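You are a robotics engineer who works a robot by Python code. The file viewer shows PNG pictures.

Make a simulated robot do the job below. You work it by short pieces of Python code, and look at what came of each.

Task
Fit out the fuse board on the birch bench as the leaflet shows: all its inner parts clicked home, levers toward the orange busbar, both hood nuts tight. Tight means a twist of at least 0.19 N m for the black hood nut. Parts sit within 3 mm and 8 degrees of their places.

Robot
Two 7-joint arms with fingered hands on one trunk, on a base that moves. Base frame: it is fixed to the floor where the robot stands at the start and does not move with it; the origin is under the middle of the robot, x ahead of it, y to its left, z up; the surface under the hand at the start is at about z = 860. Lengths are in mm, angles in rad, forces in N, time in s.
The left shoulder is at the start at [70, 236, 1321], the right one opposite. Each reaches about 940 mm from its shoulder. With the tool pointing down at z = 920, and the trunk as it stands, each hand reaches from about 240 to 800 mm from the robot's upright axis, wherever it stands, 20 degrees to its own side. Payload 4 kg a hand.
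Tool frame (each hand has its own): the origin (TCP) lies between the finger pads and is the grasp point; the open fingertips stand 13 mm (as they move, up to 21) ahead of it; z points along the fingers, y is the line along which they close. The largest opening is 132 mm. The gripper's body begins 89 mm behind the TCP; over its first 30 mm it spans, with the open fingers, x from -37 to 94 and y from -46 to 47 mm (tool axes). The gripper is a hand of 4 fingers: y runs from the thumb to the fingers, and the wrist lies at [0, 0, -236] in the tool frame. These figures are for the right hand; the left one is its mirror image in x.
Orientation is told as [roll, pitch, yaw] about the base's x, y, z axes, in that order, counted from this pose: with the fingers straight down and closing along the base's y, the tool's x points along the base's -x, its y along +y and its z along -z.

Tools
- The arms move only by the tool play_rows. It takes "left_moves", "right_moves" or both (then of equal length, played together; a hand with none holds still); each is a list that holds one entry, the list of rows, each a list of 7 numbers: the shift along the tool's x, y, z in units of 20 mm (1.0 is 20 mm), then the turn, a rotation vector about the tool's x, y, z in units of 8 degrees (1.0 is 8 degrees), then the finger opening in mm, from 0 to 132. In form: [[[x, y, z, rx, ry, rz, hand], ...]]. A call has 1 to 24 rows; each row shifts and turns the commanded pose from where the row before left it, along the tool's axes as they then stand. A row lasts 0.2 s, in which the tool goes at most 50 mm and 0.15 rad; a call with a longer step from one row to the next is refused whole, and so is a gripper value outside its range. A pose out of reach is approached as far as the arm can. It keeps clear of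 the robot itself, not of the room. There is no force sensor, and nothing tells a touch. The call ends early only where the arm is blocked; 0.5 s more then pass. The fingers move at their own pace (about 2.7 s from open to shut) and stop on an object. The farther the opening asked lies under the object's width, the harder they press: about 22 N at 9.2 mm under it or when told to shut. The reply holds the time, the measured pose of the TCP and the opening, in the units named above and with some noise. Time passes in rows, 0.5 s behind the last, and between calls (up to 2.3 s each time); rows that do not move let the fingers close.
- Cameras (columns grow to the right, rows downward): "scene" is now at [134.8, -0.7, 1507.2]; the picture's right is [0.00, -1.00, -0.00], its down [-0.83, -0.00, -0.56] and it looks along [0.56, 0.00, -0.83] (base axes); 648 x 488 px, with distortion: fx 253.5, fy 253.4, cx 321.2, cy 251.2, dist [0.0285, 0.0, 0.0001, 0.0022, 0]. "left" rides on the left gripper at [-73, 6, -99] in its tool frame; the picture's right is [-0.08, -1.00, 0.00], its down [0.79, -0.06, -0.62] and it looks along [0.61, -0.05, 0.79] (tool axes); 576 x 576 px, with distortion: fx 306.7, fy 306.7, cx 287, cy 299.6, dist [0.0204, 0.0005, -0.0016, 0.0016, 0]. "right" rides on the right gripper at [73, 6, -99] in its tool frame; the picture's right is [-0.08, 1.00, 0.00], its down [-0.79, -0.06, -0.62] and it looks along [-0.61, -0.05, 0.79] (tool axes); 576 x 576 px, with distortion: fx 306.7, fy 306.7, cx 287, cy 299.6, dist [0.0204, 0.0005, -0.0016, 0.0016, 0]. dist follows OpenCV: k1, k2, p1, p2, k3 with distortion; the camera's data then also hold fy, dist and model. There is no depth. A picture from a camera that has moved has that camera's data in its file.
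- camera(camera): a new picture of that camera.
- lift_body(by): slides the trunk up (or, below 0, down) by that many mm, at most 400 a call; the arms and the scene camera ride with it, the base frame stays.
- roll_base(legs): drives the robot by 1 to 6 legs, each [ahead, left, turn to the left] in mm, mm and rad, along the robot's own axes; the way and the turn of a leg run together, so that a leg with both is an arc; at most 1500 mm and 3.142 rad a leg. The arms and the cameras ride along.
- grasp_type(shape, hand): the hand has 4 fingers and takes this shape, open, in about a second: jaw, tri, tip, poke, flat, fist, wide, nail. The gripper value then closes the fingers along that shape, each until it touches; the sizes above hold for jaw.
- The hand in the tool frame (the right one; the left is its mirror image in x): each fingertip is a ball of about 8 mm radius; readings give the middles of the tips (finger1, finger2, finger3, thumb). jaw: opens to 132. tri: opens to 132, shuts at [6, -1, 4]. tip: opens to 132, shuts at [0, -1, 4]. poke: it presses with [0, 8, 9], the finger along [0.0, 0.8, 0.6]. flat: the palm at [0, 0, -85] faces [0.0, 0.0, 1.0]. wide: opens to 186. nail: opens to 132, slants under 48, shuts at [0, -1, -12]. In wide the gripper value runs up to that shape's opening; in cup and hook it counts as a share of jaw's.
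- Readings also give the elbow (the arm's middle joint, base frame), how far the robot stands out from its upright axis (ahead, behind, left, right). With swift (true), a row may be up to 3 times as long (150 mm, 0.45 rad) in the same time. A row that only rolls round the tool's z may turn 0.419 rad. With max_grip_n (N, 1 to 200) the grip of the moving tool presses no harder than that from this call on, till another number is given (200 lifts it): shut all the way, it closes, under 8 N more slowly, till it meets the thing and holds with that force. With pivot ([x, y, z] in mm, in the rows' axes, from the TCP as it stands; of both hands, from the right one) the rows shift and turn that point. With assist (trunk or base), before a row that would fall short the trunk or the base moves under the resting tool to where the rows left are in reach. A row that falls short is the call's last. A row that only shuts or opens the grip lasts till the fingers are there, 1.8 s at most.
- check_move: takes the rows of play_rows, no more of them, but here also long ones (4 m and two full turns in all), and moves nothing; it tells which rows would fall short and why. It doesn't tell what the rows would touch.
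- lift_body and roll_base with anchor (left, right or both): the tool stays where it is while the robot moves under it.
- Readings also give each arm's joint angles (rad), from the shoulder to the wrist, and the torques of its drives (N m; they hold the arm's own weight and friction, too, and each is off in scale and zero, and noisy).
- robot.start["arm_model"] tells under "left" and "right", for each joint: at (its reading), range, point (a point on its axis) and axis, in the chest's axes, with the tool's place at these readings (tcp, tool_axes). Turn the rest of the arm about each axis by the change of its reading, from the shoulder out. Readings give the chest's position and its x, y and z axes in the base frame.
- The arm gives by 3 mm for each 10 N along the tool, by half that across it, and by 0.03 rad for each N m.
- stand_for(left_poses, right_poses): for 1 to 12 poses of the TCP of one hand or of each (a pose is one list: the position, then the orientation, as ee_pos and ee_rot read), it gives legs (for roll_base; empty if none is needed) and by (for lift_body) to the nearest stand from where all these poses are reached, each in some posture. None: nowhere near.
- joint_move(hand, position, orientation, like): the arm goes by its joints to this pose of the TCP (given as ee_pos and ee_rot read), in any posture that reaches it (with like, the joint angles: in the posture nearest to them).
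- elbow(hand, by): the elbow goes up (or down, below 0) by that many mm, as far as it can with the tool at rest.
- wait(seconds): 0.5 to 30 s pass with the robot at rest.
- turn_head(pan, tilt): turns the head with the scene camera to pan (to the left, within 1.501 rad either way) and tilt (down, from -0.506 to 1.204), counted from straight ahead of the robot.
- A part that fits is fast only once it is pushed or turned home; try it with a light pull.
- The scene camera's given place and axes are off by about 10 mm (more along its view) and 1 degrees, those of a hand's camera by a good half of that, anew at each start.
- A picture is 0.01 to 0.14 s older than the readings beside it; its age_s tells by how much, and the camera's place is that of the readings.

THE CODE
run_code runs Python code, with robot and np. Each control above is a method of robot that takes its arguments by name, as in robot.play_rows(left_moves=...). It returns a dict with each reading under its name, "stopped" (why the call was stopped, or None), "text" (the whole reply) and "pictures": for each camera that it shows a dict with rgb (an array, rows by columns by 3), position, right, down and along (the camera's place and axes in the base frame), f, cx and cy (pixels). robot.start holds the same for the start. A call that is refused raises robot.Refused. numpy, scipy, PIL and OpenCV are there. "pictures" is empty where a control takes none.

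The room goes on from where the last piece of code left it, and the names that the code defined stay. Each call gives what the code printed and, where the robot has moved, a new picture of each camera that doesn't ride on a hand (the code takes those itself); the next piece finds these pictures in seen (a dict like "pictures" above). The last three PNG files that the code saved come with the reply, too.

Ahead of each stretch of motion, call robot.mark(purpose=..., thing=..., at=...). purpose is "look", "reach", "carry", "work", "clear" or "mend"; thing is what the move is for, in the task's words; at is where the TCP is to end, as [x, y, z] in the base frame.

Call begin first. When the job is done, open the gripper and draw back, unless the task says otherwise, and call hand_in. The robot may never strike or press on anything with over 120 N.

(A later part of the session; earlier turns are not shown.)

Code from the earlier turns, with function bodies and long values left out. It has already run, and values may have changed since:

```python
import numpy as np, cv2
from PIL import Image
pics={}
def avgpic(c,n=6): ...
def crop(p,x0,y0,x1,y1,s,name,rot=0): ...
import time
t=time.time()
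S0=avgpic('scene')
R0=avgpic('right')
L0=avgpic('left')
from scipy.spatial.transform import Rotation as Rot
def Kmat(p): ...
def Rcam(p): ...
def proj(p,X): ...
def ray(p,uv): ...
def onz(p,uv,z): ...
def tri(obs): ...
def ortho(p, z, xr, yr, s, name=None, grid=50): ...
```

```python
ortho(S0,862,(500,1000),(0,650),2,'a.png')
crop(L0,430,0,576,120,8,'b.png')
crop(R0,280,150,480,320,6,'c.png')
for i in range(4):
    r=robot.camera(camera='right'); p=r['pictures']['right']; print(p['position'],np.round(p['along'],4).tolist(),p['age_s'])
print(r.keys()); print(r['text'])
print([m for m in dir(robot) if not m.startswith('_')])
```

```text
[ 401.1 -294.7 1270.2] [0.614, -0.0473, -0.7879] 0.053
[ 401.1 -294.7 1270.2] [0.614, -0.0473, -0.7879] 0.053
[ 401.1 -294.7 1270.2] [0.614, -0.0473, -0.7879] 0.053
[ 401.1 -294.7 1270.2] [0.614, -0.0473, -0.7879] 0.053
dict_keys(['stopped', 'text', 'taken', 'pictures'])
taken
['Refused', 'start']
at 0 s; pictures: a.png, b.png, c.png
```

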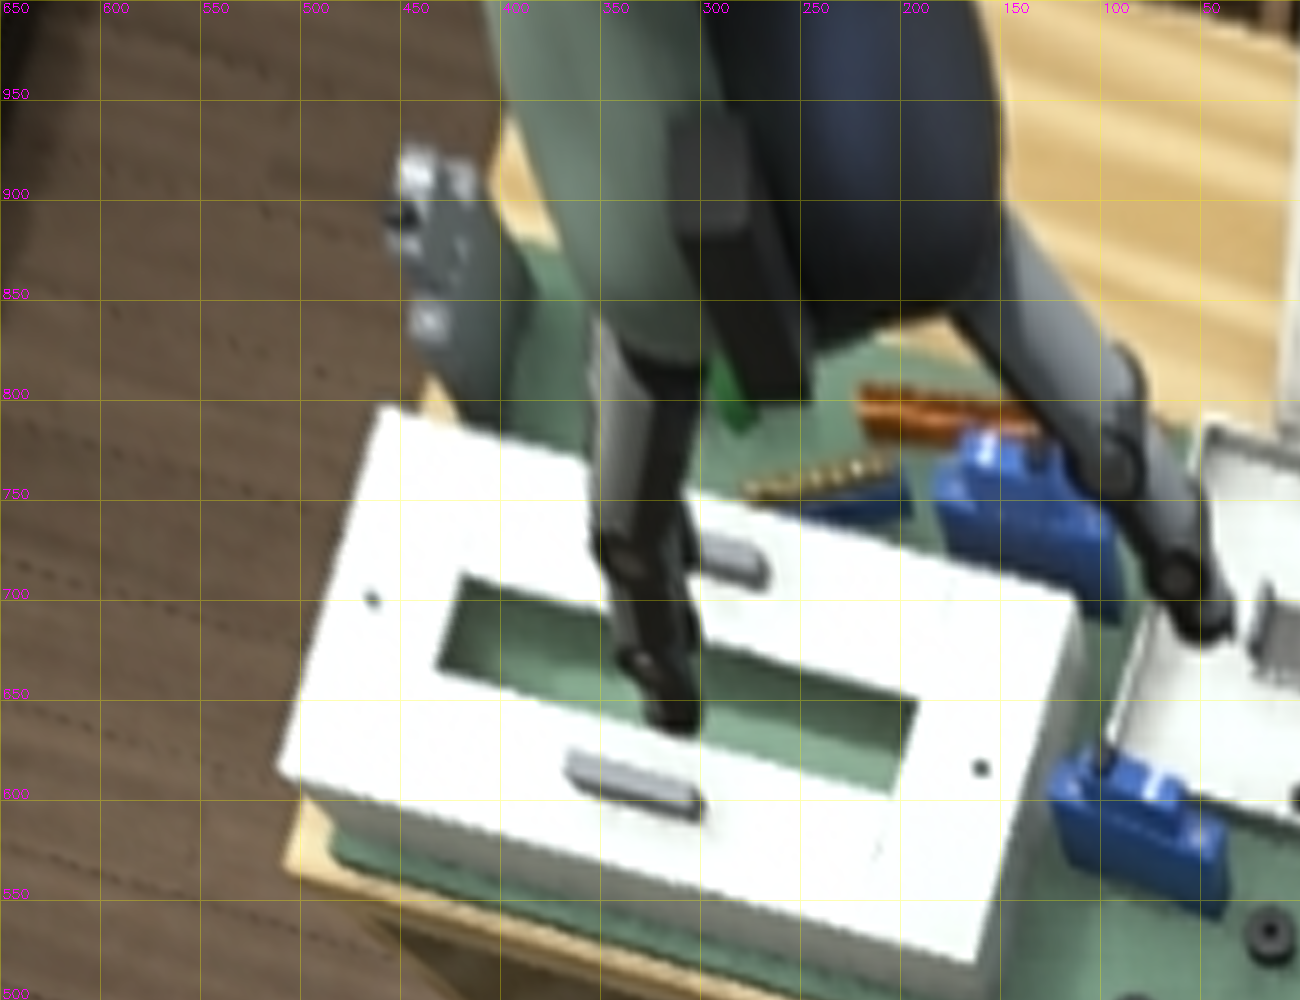

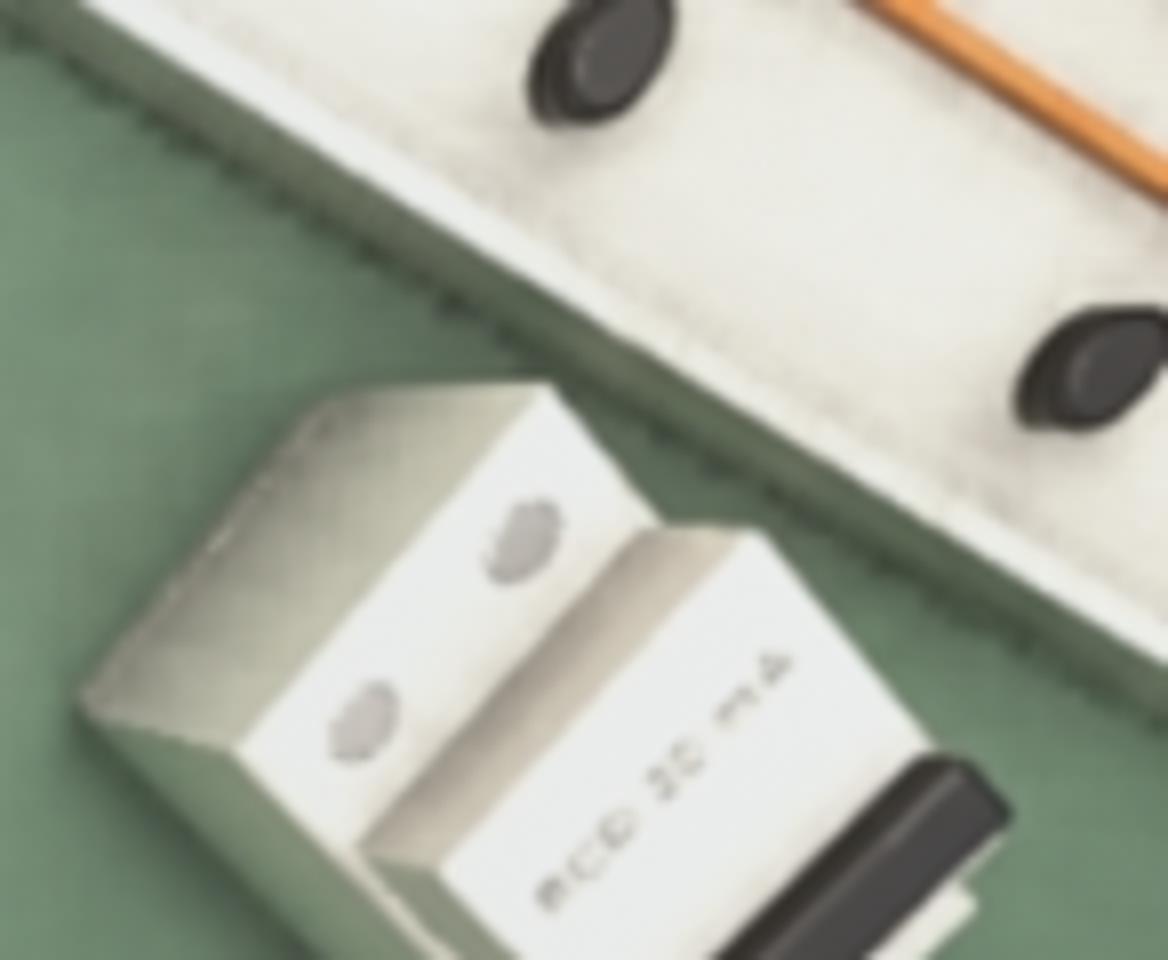

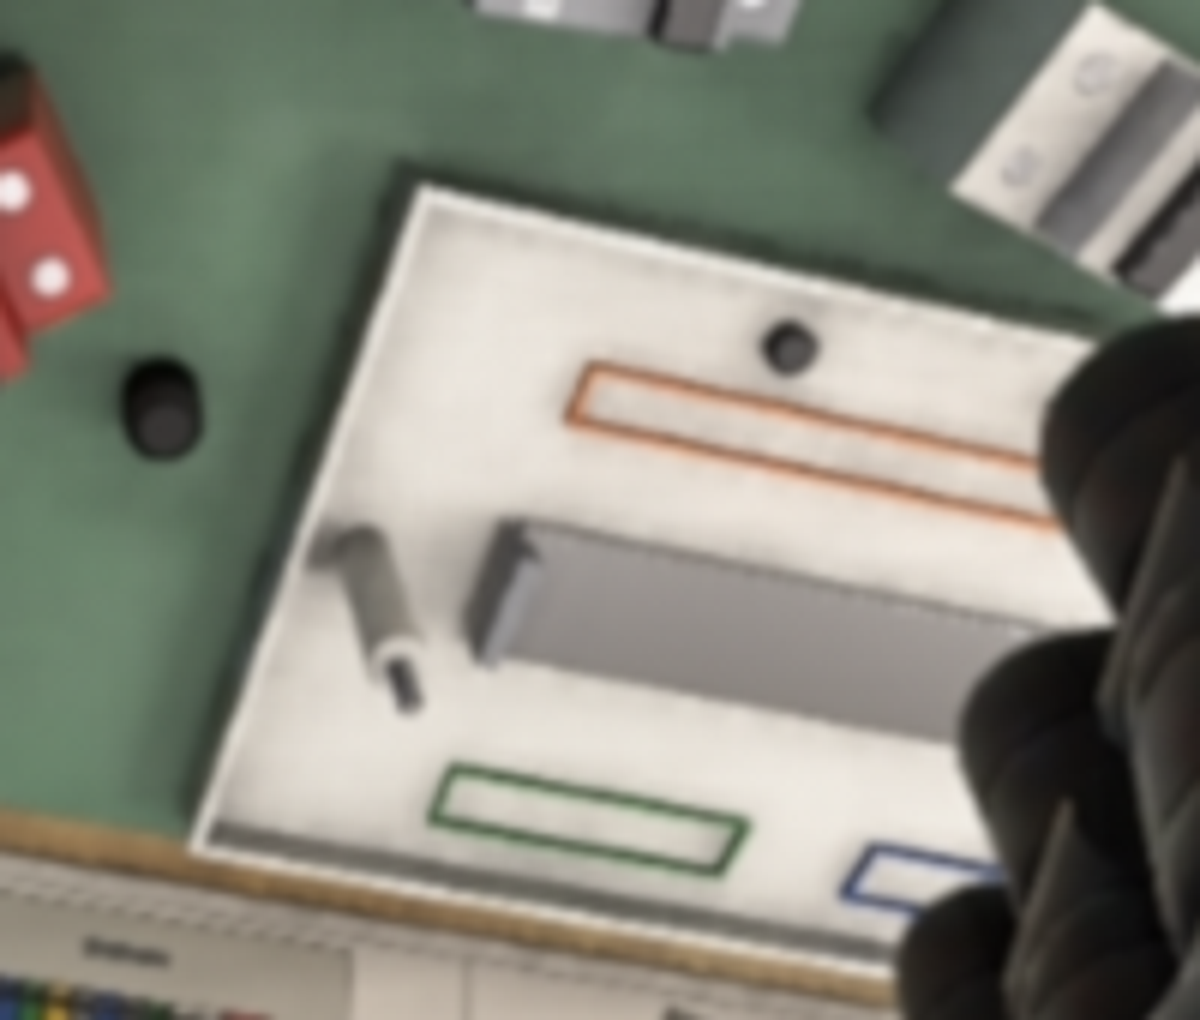

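```python
from scipy.optimize import least_squares
AM=robot.start['arm_model']
R00=np.diag([-1.,1,-1])
def Rtool(rpy): return Rot.from_euler('xyz',rpy).as_matrix()@R00
def rpy_of(R): return Rot.from_matrix(R@R00.T).as_euler('xyz')
def Ryaw(d): return Rtool([0,0,np.radians(d)])
def fk(h,q,full=False):
    m=AM[h]; R=np.eye(3); t=np.zeros(3); pts=[]; axs=[]
    for i in range(7):
        a=np.array(m['axis'][i]); a=a/np.linalg.norm(a); p=np.array(m['point'][i])
        pts.append(R@p+t); axs.append(R@a)
        Ri=Rot.from_rotvec(a*(q[i]-m['at'][i])).as_matrix()
        t=t+R@(p-Ri@p); R=R@Ri
    P=R@np.array(m['tcp'])+t; Rt=R@np.array(m['tool_axes']).T
    return (P,Rt,np.array(pts),np.array(axs)) if full else (P,Rt)
def ik(h,P,R,q0,it=80,wn=0.3):
    rg=np.array(AM[h]['range']); mid=rg.mean(1); half=(rg[:,1]-rg[:,0])/2
    q=np.array(q0,float)
    for k in range(it):
        p,r,pts,axs=fk(h,q,True)
        e=np.r_[(P-p)/300,Rot.from_matrix(R@r.T).as_rotvec()]
        J=np.vstack([np.cross(axs,p-pts).T/300,axs.T])
        Jp=J.T@np.linalg.inv(J@J.T+1e-4*np.eye(6))
        g=-((q-mid)/half)**7*wn*(k<it-10)
        dq=Jp@e+(np.eye(7)-Jp@J)@g
        dq*=min(1,0.3/np.abs(dq).max()) if np.abs(dq).max()>0 else 1
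        q=np.clip(q+dq,rg[:,0],rg[:,1])
    p,r=fk(h,q)
    return q,np.linalg.norm(P-p),np.linalg.norm(Rot.from_matrix(R@r.T).as_rotvec()),np.min(np.minimum(q-rg[:,0],rg[:,1]-q))
th=np.radians(-17.8)
def toB(x,y): return np.array([np.cos(th)*x+np.sin(th)*y,-np.sin(th)*x+np.cos(th)*y])
items={'right':{'cap1':(445,-110),'cap2':(438,-188),'cap3':(572,-280),'main':(535,-338),'rcd':(530,-90),'yel':(405,-298),'gr1':(477,-205),'gr2':(410,-365),'grn':(640,-388),'slot0':(675,0),'slot9':(630,-190),'gbar':(705,-170),'peg0':(610,0)},
 'left':{'gbar':(478,8),'bbar':(755,230),'bus':(785,150),'blu1':(585,70),'blu2':(720,125),'grn':(810,300),'gry':(820,400),'hood':(615,290),'slot2':(670,-40),'slot9':(630,-190),'nut':(500,75)}}
for h in items:
    print(h,{k:toB(*v).round().tolist() for k,v in items[h].items()})
for sv,sw,dz in [(50,180,0),(50,180,-100),(50,130,0),(80,180,-50)]:
    print('stand',sv,sw,dz)
    for h in items:
        out=[]
        for k,v in items[h].items():
            b=toB(*v)
            s=''
            for z in (880,1000):
                q,e,er,mg=ik(h,np.array([b[0]-sv,b[1]-sw,z-1321-dz]),Ryaw(90),AM[h]['at'],it=50)
                s+=f' {e:.0f}/{mg:.2f}'
            out.append(k+s)
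        print('  ',h,'; '.join(out))
```

```text
right {'cap1': [457.0, 31.0], 'cap2': [475.0, -45.0], 'cap3': [630.0, -92.0], 'main': [613.0, -158.0], 'rcd': [532.0, 76.0], 'yel': [477.0, -160.0], 'gr1': [517.0, -49.0], 'gr2': [502.0, -222.0], 'grn': [728.0, -174.0], 'slot0': [643.0, 206.0], 'slot9': [658.0, 12.0], 'gbar': [723.0, 54.0], 'peg0': [581.0, 186.0]}
left {'gbar': [453.0, 154.0], 'bbar': [649.0, 450.0], 'bus': [702.0, 383.0], 'blu1': [536.0, 245.0], 'blu2': [647.0, 339.0], 'grn': [680.0, 533.0], 'gry': [658.0, 632.0], 'hood': [497.0, 464.0], 'slot2': [650.0, 167.0], 'slot9': [658.0, 12.0], 'nut': [453.0, 224.0]}
stand 50 180 0
   right cap1 91/0.00 5/0.00; cap2 30/0.00 0/0.10; cap3 95/0.00 6/0.00; main 51/0.00 0/0.08; rcd 147/0.00 64/0.00; yel 0/0.07 0/0.30; gr1 43/0.00 0/0.06; gr2 0/0.10 0/0.34; grn 173/0.00 84/0.00; slot0 305/0.00 241/0.00; slot9 175/0.00 96/0.00; gbar 257/0.00 190/0.00; peg0 257/0.00 186/0.00
   left gbar 0/0.31 0/0.35; bbar 0/0.27 0/0.21; bus 0/0.26 0/0.22; blu1 0/0.30 0/0.31; blu2 0/0.28 0/0.25; grn 0/0.26 0/0.18; gry 0/0.26 0/0.15; hood 0/0.26 0/0.18; slot2 0/0.25 0/0.26; slot9 72/0.00 86/0.00; nut 0/0.31 0/0.33
stand 50 180 -100
   right cap1 9/0.00 0/0.00; cap2 0/0.08 0/0.14; cap3 8/0.00 4/0.00; main 0/0.07 0/0.08; rcd 75/0.00 37/0.00; yel 0/0.28 0/0.29; gr1 0/0.05 0/0.09; gr2 0/0.33 0/0.30; grn 93/0.00 87/0.00; slot0 249/0.00 217/0.00; slot9 105/0.00 73/0.00; gbar 197/0.00 174/0.00; peg0 196/0.00 157/0.00
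   left gbar 0/0.35 0/0.37; bbar 0/0.22 0/0.17; bus 0/0.22 0/0.18; blu1 0/0.31 0/0.30; blu2 0/0.25 0/0.22; grn 0/0.19 0/0.12; gry 0/0.17 0/0.07; hood 0/0.19 0/0.13; slot2 0/0.25 0/0.25; slot9 84/0.00 73/0.00; nut 0/0.33 0/0.34
stand 50 130 0
   right cap1 132/0.00 46/0.00; cap2 72/0.00 0/0.00; cap3 121/0.00 30/0.00; main 72/0.00 0/0.02; rcd 188/0.00 110/0.00; yel 0/0.01 0/0.21; gr1 82/0.00 3/0.00; gr2 0/0.05 0/0.27; grn 182/0.00 100/0.00; slot0 346/0.00 285/0.00; slot9 208/0.00 134/0.00; gbar 288/0.00 224/0.00; peg0 298/0.00 232/0.00
   left gbar 0/0.31 0/0.34; bbar 0/0.27 0/0.20; bus 0/0.26 0/0.20; blu1 0/0.30 0/0.29; blu2 0/0.28 0/0.23; grn 0/0.26 0/0.17; gry 0/0.25 0/0.13; hood 0/0.25 0/0.14; slot2 0/0.27 0/0.26; slot9 60/0.00 34/0.00; nut 0/0.30 0/0.31
stand 80 180 -50
   right cap1 42/0.00 1/0.00; cap2 0/0.06 0/0.15; cap3 19/0.00 0/0.03; main 0/0.05 0/0.14; rcd 97/0.00 30/0.00; yel 0/0.25 0/0.25; gr1 0/0.04 0/0.12; gr2 0/0.30 0/0.37; grn 89/0.00 33/0.00; slot0 257/0.00 206/0.00; slot9 112/0.00 50/0.00; gbar 196/0.00 145/0.00; peg0 210/0.00 153/0.00
   left gbar 0/0.33 0/0.38; bbar 0/0.25 0/0.19; bus 0/0.25 0/0.21; blu1 0/0.31 0/0.32; blu2 0/0.27 0/0.24; grn 0/0.23 0/0.15; gry 0/0.21 0/0.10; hood 0/0.21 0/0.14; slot2 0/0.27 0/0.28; slot9 104/0.00 73/0.00; nut 0/0.32 0/0.31
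at 0 s; pictures: none, as the robot has not moved
```

```python
qm=np.array([2.054,0.476,-1.758,1.922,-1.3,0.414,0])
print(fk('right',qm),fk('left',qm))
for sv,sw,dz in [(50,180,0),(50,180,-60),(70,150,0),(70,190,0)]:
    print('stand',sv,sw,dz)
    for h in items:
        out=[]
        for k,v in items[h].items():
            b=toB(*v)
            s=''
            for z in (880,1000):
                q,e,er,mg=ik(h,np.array([b[0]-sv,b[1]-sw,z-1321-dz]),Ryaw(90),qm,it=50)
                s+=f' {e:.0f}/{mg:.2f}'
            out.append(k+s)
            if k in('slot0','slot2','cap1'): print(k,q)
        print('  ',h,'; '.join(out))
```

```text
(array([ 471.79,  -54.27, -173.31]), array([[-0.08, -1.  ,  0.02],
       [-0.99,  0.08,  0.15],
       [-0.15, -0.01, -0.99]])) (array([ 471.61,   55.71, -173.57]), array([[ 0.08, -1.  ,  0.02],
       [-0.99, -0.08, -0.15],
       [ 0.15, -0.01, -0.99]]))
stand 50 180 0
cap1 [ 1.92  0.6  -2.03  2.2  -1.19  0.09 -0.02]
slot0 [ 1.8  -0.07 -2.06  1.12 -1.21  0.42 -0.36]
   right cap1 0/0.28 0/0.27; cap2 0/0.27 0/0.22; cap3 0/0.28 0/0.21; main 0/0.27 0/0.19; rcd 0/0.30 0/0.29; yel 0/0.25 0/0.12; gr1 0/0.27 0/0.22; gr2 0/0.25 0/0.09; grn 0/0.26 0/0.16; slot0 0/0.25 0/0.26; slot9 0/0.28 0/0.24; gbar 0/0.24 0/0.21; peg0 0/0.29 0/0.30
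slot2 [ 1.79 -0.06 -2.07  1.1  -1.21  0.43 -0.39]
   left gbar 0/0.31 0/0.35; bbar 0/0.28 0/0.21; bus 0/0.26 0/0.22; blu1 0/0.30 0/0.31; blu2 0/0.28 0/0.25; grn 0/0.26 0/0.18; gry 0/0.26 0/0.15; hood 0/0.26 0/0.18; slot2 0/0.25 0/0.26; slot9 72/0.00 86/0.00; nut 0/0.31 0/0.33
stand 50 180 -60
cap1 [ 2.1   0.61 -2.03  2.23 -1.2   0.26  0.  ]
slot0 [ 1.94 -0.08 -2.1   1.15 -1.2   0.56 -0.33]
   right cap1 0/0.27 0/0.27; cap2 0/0.24 0/0.20; cap3 0/0.24 0/0.19; main 0/0.23 0/0.15; rcd 0/0.29 0/0.29; yel 0/0.18 0/0.07; gr1 0/0.25 0/0.20; gr2 0/0.17 0/0.03; grn 0/0.19 0/0.12; slot0 0/0.26 0/0.26; slot9 0/0.26 0/0.23; gbar 0/0.22 0/0.19; peg0 0/0.30 0/0.31
slot2 [ 1.93 -0.06 -2.1   1.14 -1.21  0.56 -0.37]
   left gbar 0/0.33 0/0.37; bbar 0/0.24 0/0.19; bus 0/0.24 0/0.19; blu1 0/0.30 0/0.31; blu2 0/0.26 0/0.23; grn 0/0.22 0/0.14; gry 0/0.20 0/0.10; hood 0/0.22 0/0.15; slot2 0/0.25 0/0.26; slot9 72/0.00 82/0.00; nut 0/0.32 0/0.34
stand 70 150 0
cap1 [ 1.93  0.51 -2.02  2.24 -1.17  0.08  0.1 ]
slot0 [ 1.8  -0.12 -2.05  1.14 -1.2   0.42 -0.29]
   right cap1 0/0.29 0/0.27; cap2 0/0.27 0/0.24; cap3 0/0.28 0/0.23; main 0/0.27 0/0.19; rcd 0/0.30 0/0.31; yel 0/0.25 0/0.13; gr1 0/0.28 0/0.24; gr2 0/0.25 0/0.10; grn 0/0.25 0/0.18; slot0 0/0.25 0/0.27; slot9 0/0.28 0/0.26; gbar 0/0.24 0/0.23; peg0 0/0.29 0/0.31
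slot2 [ 1.82  0.07 -2.05  1.3  -1.19  0.37 -0.33]
   left gbar 0/0.32 0/0.36; bbar 0/0.27 0/0.20; bus 0/0.27 0/0.22; blu1 0/0.30 0/0.30; blu2 0/0.28 0/0.24; grn 0/0.26 0/0.17; gry 0/0.26 0/0.14; hood 0/0.25 0/0.14; slot2 0/0.27 0/0.28; slot9 87/0.00 41/0.00; nut 0/0.30 0/0.32
stand 70 190 0
cap1 [ 1.93  0.64 -2.04  2.28 -1.2   0.07  0.01]
slot0 [ 1.82 -0.   -2.04  1.26 -1.19  0.38 -0.29]
   right cap1 0/0.28 0/0.24; cap2 0/0.26 0/0.20; cap3 0/0.28 0/0.21; main 0/0.27 0/0.18; rcd 0/0.30 0/0.29; yel 0/0.24 0/0.09; gr1 0/0.27 0/0.21; gr2 0/0.25 0/0.06; grn 0/0.25 0/0.17; slot0 0/0.27 0/0.28; slot9 0/0.28 0/0.25; gbar 0/0.25 0/0.22; peg0 0/0.30 0/0.31
slot2 [ 1.81 -0.04 -2.05  1.2  -1.2   0.4  -0.32]
   left gbar 0/0.31 0/0.36; bbar 0/0.28 0/0.22; bus 0/0.27 0/0.23; blu1 0/0.31 0/0.31; blu2 0/0.29 0/0.26; grn 0/0.27 0/0.19; gry 0/0.26 0/0.15; hood 0/0.26 0/0.18; slot2 0/0.26 0/0.27; slot9 81/0.00 108/0.00; nut 0/0.31 0/0.34
at 0 s; pictures: none, as the robot has not moved
```

```python
crop(S0,240,380,410,470,6,'a.png'); crop(L0,220,140,400,300,6,'b.png')
print(tri([(S0,(307,417)),(L0,(286,186))]))
print(tri([(S0,(339,417)),(L0,(341,188))]))
print(tri([(S0,(299,398)),(L0,(281,162))]))
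print(tri([(S0,(346,398)),(L0,(348,166))]))
# shelf / floor line of the bench
print(onz(S0,[(236,332),(397,384)],0),[toB(*q[:2]) for q in onz(S0,[(236,332),(397,384)],0)])
print([toB(*q[:2]) for q in onz(S0,[(156,252),(647,388)],860)])
```

```text
(array([163.95,  74.39,  41.45]), [array([-1. ,  0.3]), array([ 1.3, -0.2])])
(array([ 173.86, -103.33,   77.13]), [array([ 4.5, -2.3]), array([-6.1,  1.9])])
(array([244.14, 108.21,  34.79]), [array([ 0.8, -0.2]), array([-1.2,  0.2])])
(array([ 247.64, -132.44,   40.25]), [array([ 2. , -0.9]), array([-3. ,  0.8])])
[[ 579.41  502.85    0.  ]
 [ 311.96 -396.71    0.  ]] [array([397.96, 655.9 ]), array([ 418.3 , -282.36])]
[array([387.38, 654.61]), array([ 420.22, -605.31])]
at 0 s; pictures: a.png, b.png
```

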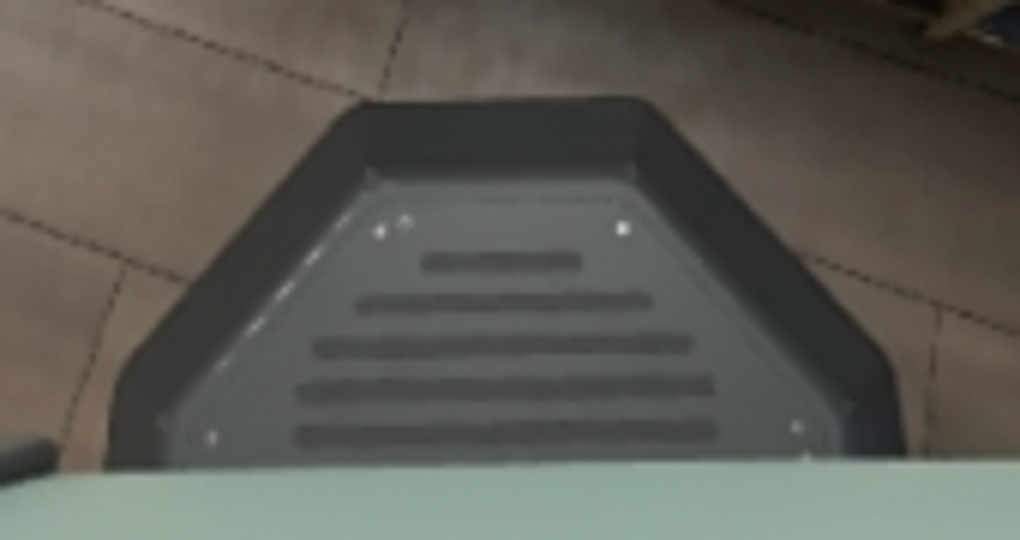

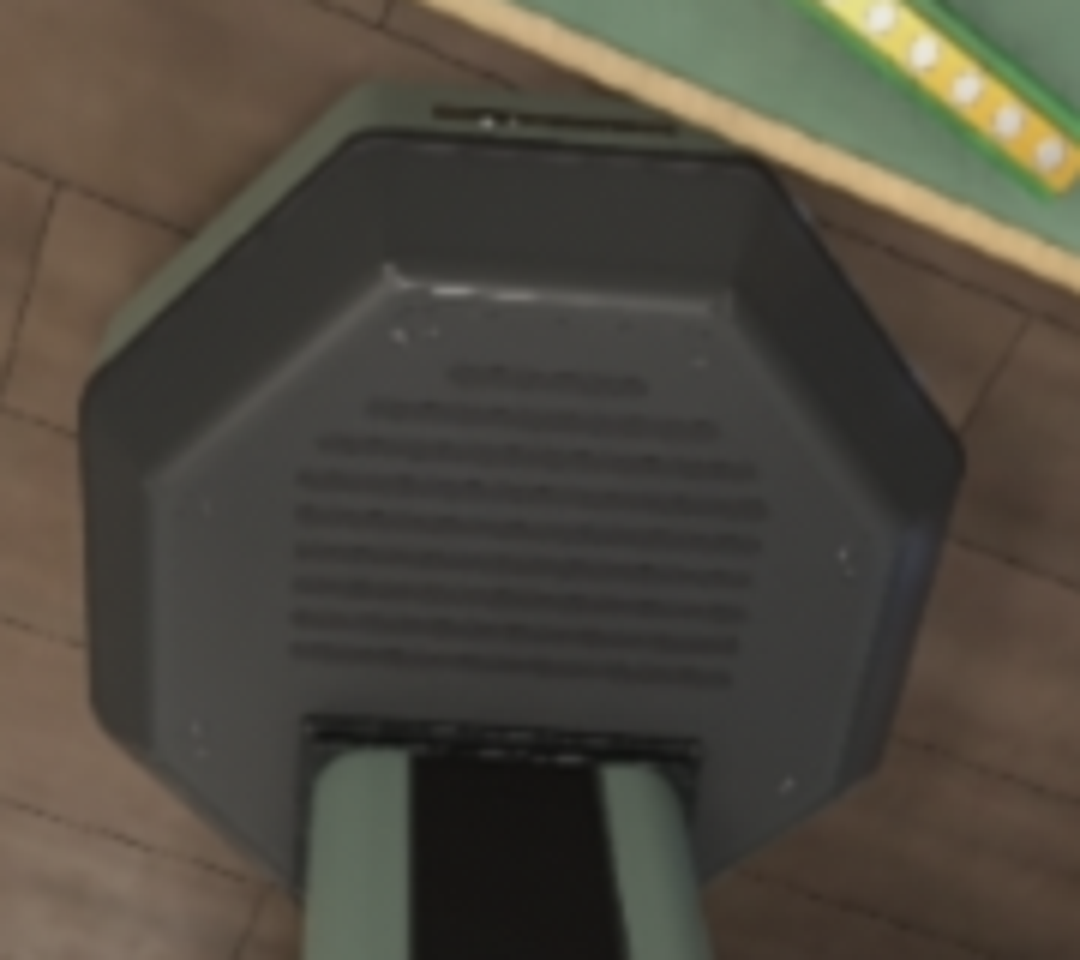

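```python
def Rz(a): c,s=np.cos(a),np.sin(a); return np.array([[c,-s,0],[s,c,0],[0,0,1.]])
RB=Rz(th)   # bench frame -> base frame
t=np.radians(-17.6)
D=RB@np.array([60,140,0.])
leg=Rz(-t/2)@D/(np.sin(t/2)/(t/2))
print(leg)
robot.mark(purpose='reach',thing='fuse board parts on the bench',at=(D+Rz(t)@np.array([473,-299,1169.])).round().tolist())
r=robot.roll_base(legs=[[float(leg[0]),float(leg[1]),float(t)]])
print(r['text']); last=r
LOG=[r]
S1=robot.camera(camera='scene')['pictures']['scene']; R1=robot.camera(camera='right')['pictures']['right']; L1=robot.camera(camera='left')['pictures']['left']
crop(S1,0,0,648,488,2,'a.png'); crop(R1,0,0,576,576,2,'b.png',180); crop(L1,0,0,576,576,2,'c.png')
```

```text
[ 81.48 129.4    0.  ]
time: 1.9
left_ee_pos: [584.6, 70.6, 1139.3]
left_ee_rot: [0.0, 0.003, -0.303]
left_grip_width: 131.8
left_shape: jaw
left_fingertips: [[-22.9, 73.6, 4.2], [-0.6, 74.5, 5.2], [23.1, 73.8, 5.8], [0.3, -75.8, 4.3]]
left_joint angles: [2.054, 0.475, -1.759, 1.92, -1.461, 0.414, -1.714]
left_joint torques: [17.57, 0.13, 9.71, -2.73, 0.01, 0.0, 0.15]
left_elbow: [552.5, 358.7, 1467.1]
right_ee_pos: [465.7, -310.8, 1170.9]
right_ee_rot: [0.001, 0.003, -0.302]
right_grip_width: 132.0
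right_shape: jaw
right_fingertips: [[22.9, 74.2, 5.3], [-0.1, 73.5, 5.0], [-23.2, 73.3, 4.9], [0.2, -75.5, 3.6]]
right_joint angles: [-0.466, 2.454, 0.557, 2.016, -1.093, 0.628, 1.059]
right_joint torques: [11.6, 5.98, 4.11, -4.5, -0.1, -0.24, -0.05]
right_elbow: [175.2, -371.3, 1554.6]
trunk travel left (down, up): [-800.0, 140.0]
robot x, y, heading: [99.6, 113.5, -0.301]
stands out: [576.0, 288.0, 435.0, 526.0]
chest position: [105.1, 113.8, 1320.7]
chest axes: [[0.9547, -0.2975, -0.0045], [0.2975, 0.9547, -0.0002], [0.0044, -0.0011, 1.0]]
head pan, tilt: [0.002, 0.972]
at 2 s; pictures: scene, a.png, b.png, c.png
```

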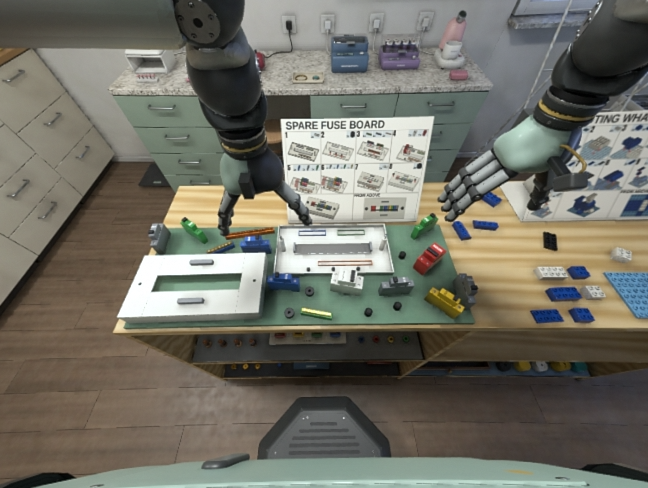

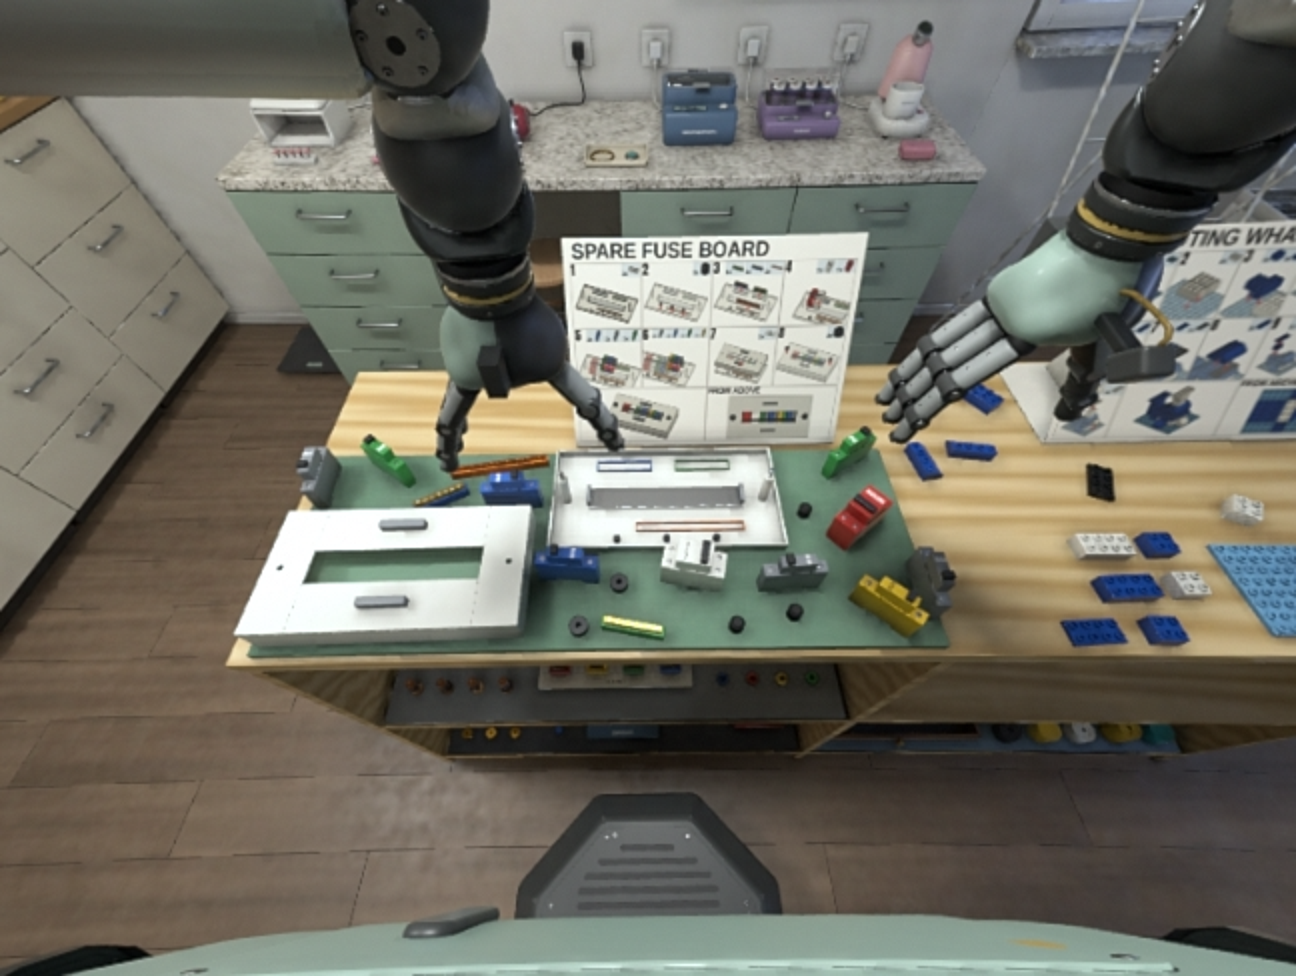

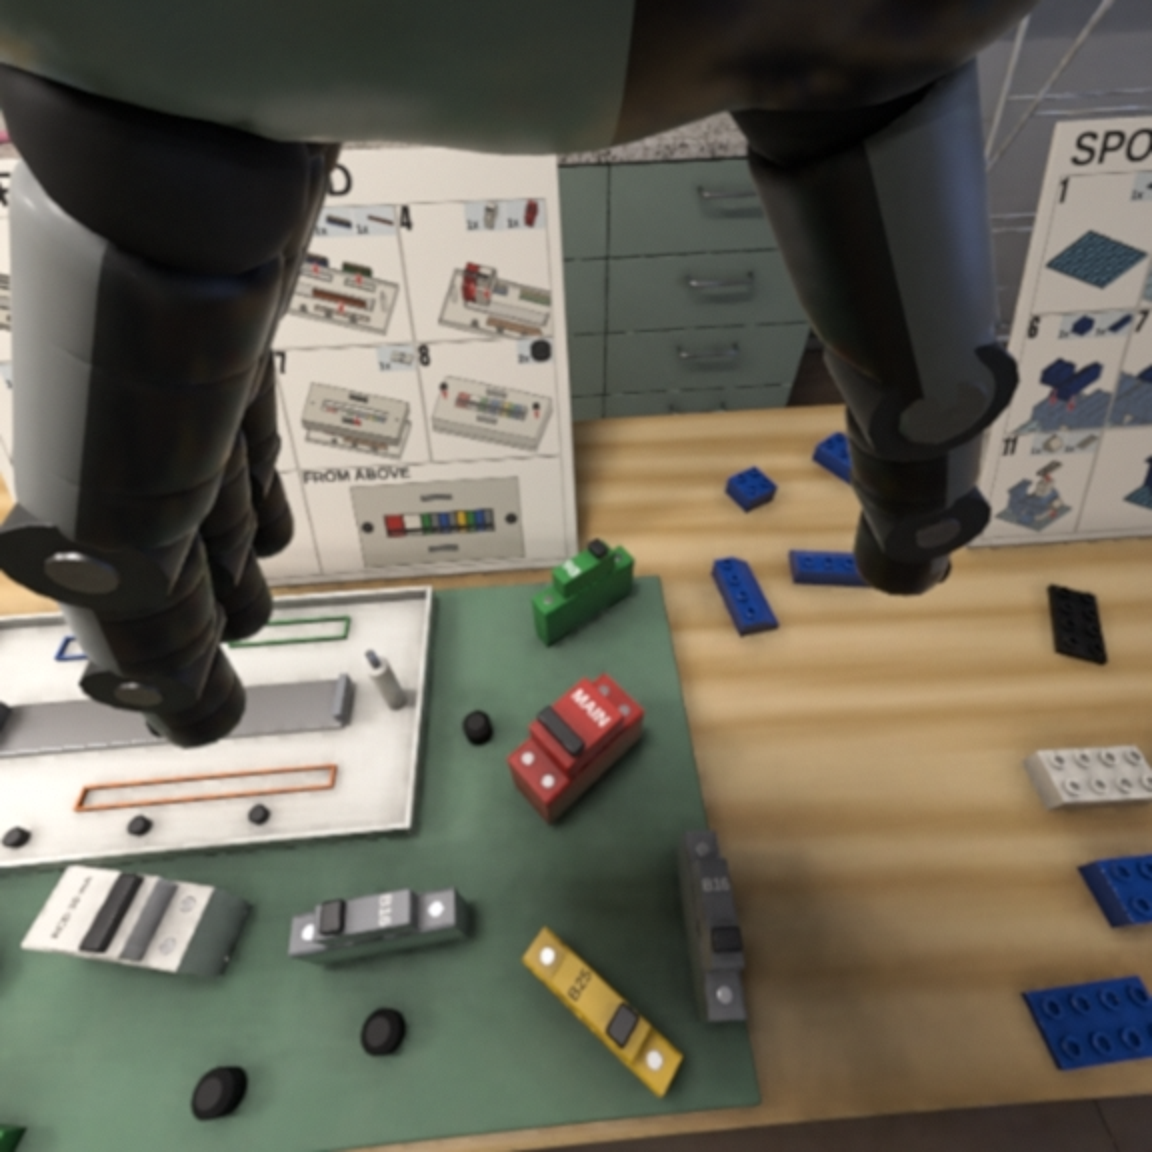

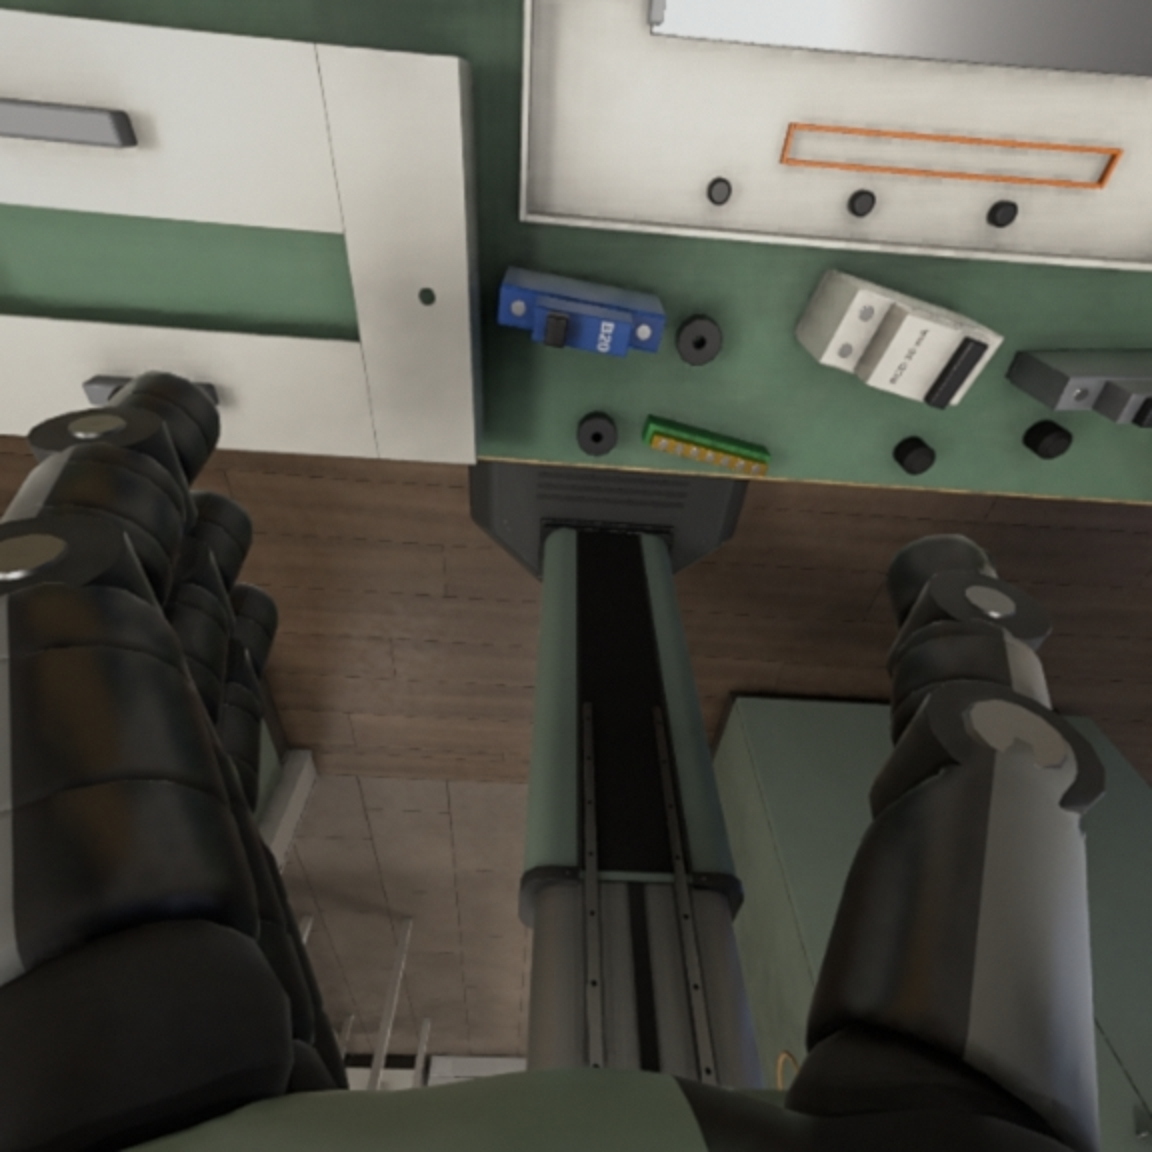

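```python
def B(p):
    q=dict(p)
    for k in ['position','right','down','along']: q[k]=RB.T@np.asarray(p[k],float)
    return q
PIC={}
for n,p,c in [('S0',S0,'scene'),('R0',R0,'right'),('L0',L0,'left'),('S1',S1,'scene'),('R1',R1,'right'),('L1',L1,'left')]:
    PIC[n]=B(p); PIC[n]['cam']=c
def gcrop(p,x0,y0,x1,y1,s,name=None,step=10,draw=None,gamma=1.0):
    # enlarged crop with pixel-centre ticks
    x0=max(0,int(x0));y0=max(0,int(y0));x1=min(p['rgb'].shape[1],int(x1));y1=min(p['rgb'].shape[0],int(y1))
    im=cv2.resize(p['rgb'][y0:y1,x0:x1],None,fx=s,fy=s,interpolation=cv2.INTER_CUBIC)
    if gamma!=1: im=(255*(im/255.)**gamma).astype(np.uint8)
    f=lambda uv:((np.asarray(uv,float)-[x0,y0]+0.5)*s-0.5)
    if step:
        for x in range(-(-x0//step)*step,x1,step):
            c=int(round(f([x,y0])[0])); cv2.line(im,(c,0),(c,8),(255,0,255),1); cv2.putText(im,str(x),(c-12,20),0,0.4,(255,0,255),1)
            for y in range(-(-y0//step)*step,y1,step):
                r_=int(round(f([x,y])[1])); cv2.circle(im,(c,r_),1,(0,255,255),-1)
        for y in range(-(-y0//step)*step,y1,step):
            r_=int(round(f([x0,y])[1])); cv2.line(im,(0,r_),(8,r_),(255,0,255),1); cv2.putText(im,str(y),(10,r_+4),0,0.4,(255,0,255),1)
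    if draw is not None:
        for uv,col in draw:
            uv=f(np.asarray(uv).reshape(-1,2))
            if np.abs(uv).max()>2e4: continue
            if len(uv)==1: cv2.drawMarker(im,tuple(np.round(uv[0]).astype(int).tolist()),col,cv2.MARKER_CROSS,9,1)
            else: cv2.polylines(im,[np.round(uv*16).astype(np.int32)],False,col,1,cv2.LINE_AA,4)
    if name: Image.fromarray(im).save(name)
    return im
crop(R0,250,295,350,345,13,'a.png',180)
crop(R1,305,295,405,345,13,'b.png',180)
crop(S1,275,112,440,226,8,'c.png')
```

```text
at 2 s; pictures: a.png, b.png, c.png
```

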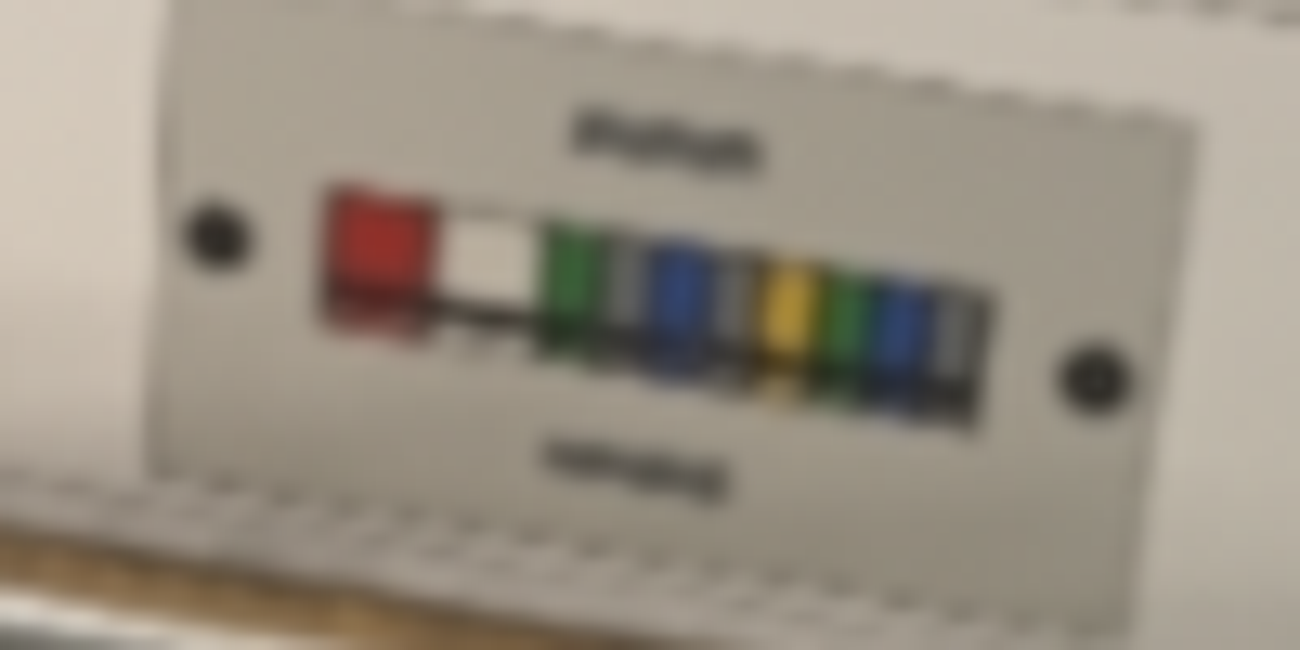

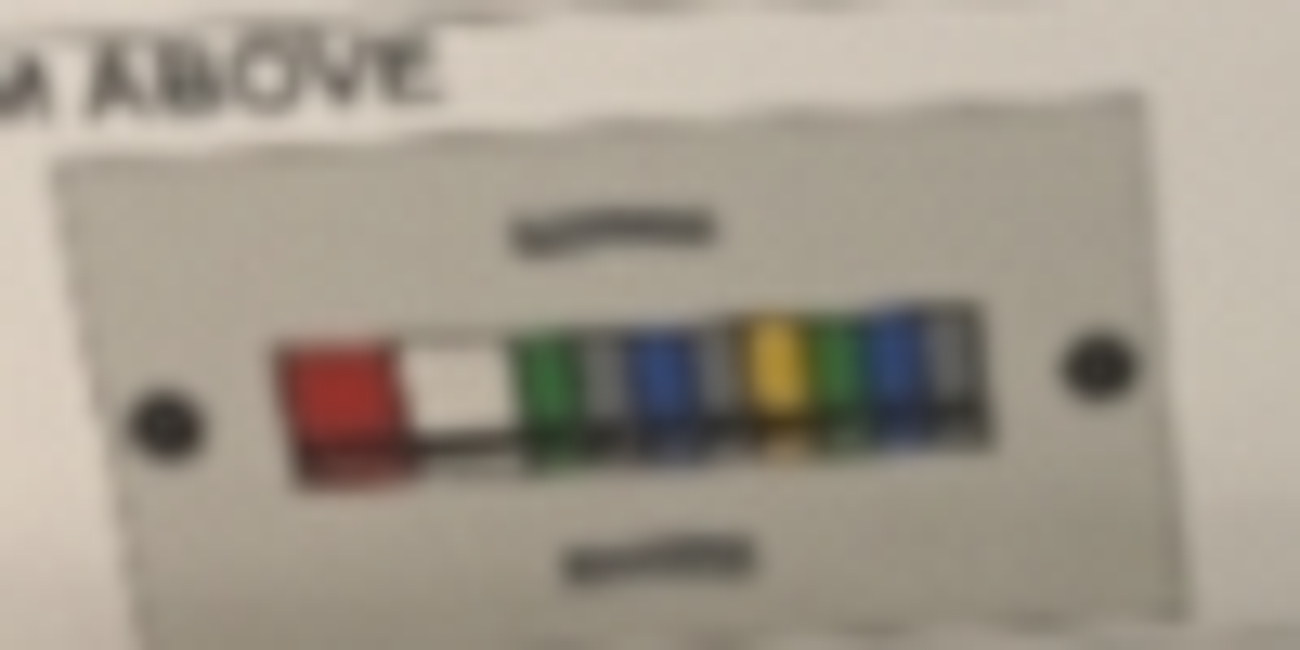

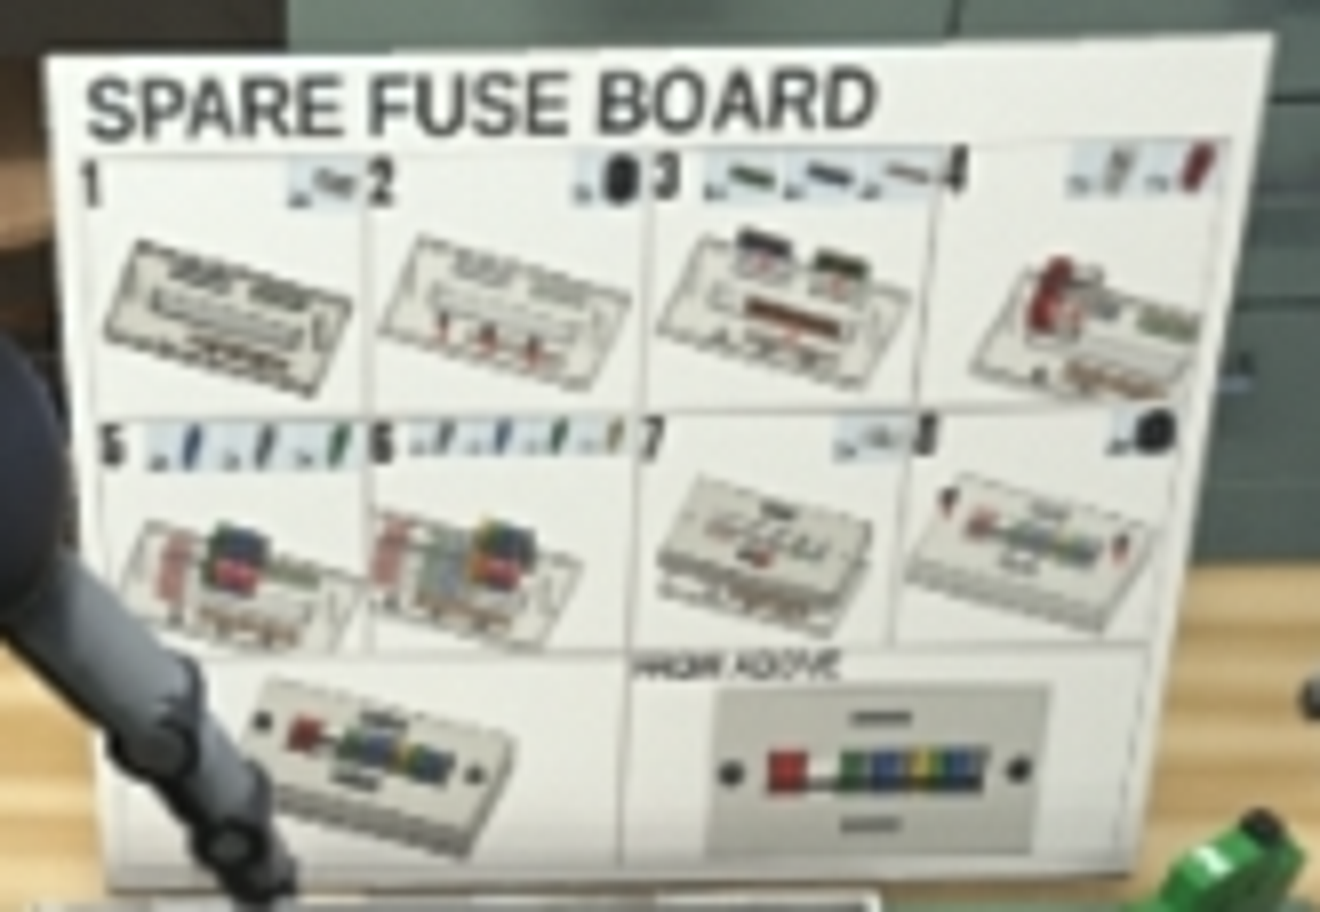

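```python
gcrop(PIC['L1'],245,0,420,190,6,'a.png')
gcrop(PIC['L1'],390,0,576,245,5,'b.png')
gcrop(PIC['R1'],340,140,576,295,5.5,'c.png')
```

```text
at 2 s; pictures: a.png, b.png, c.png
```

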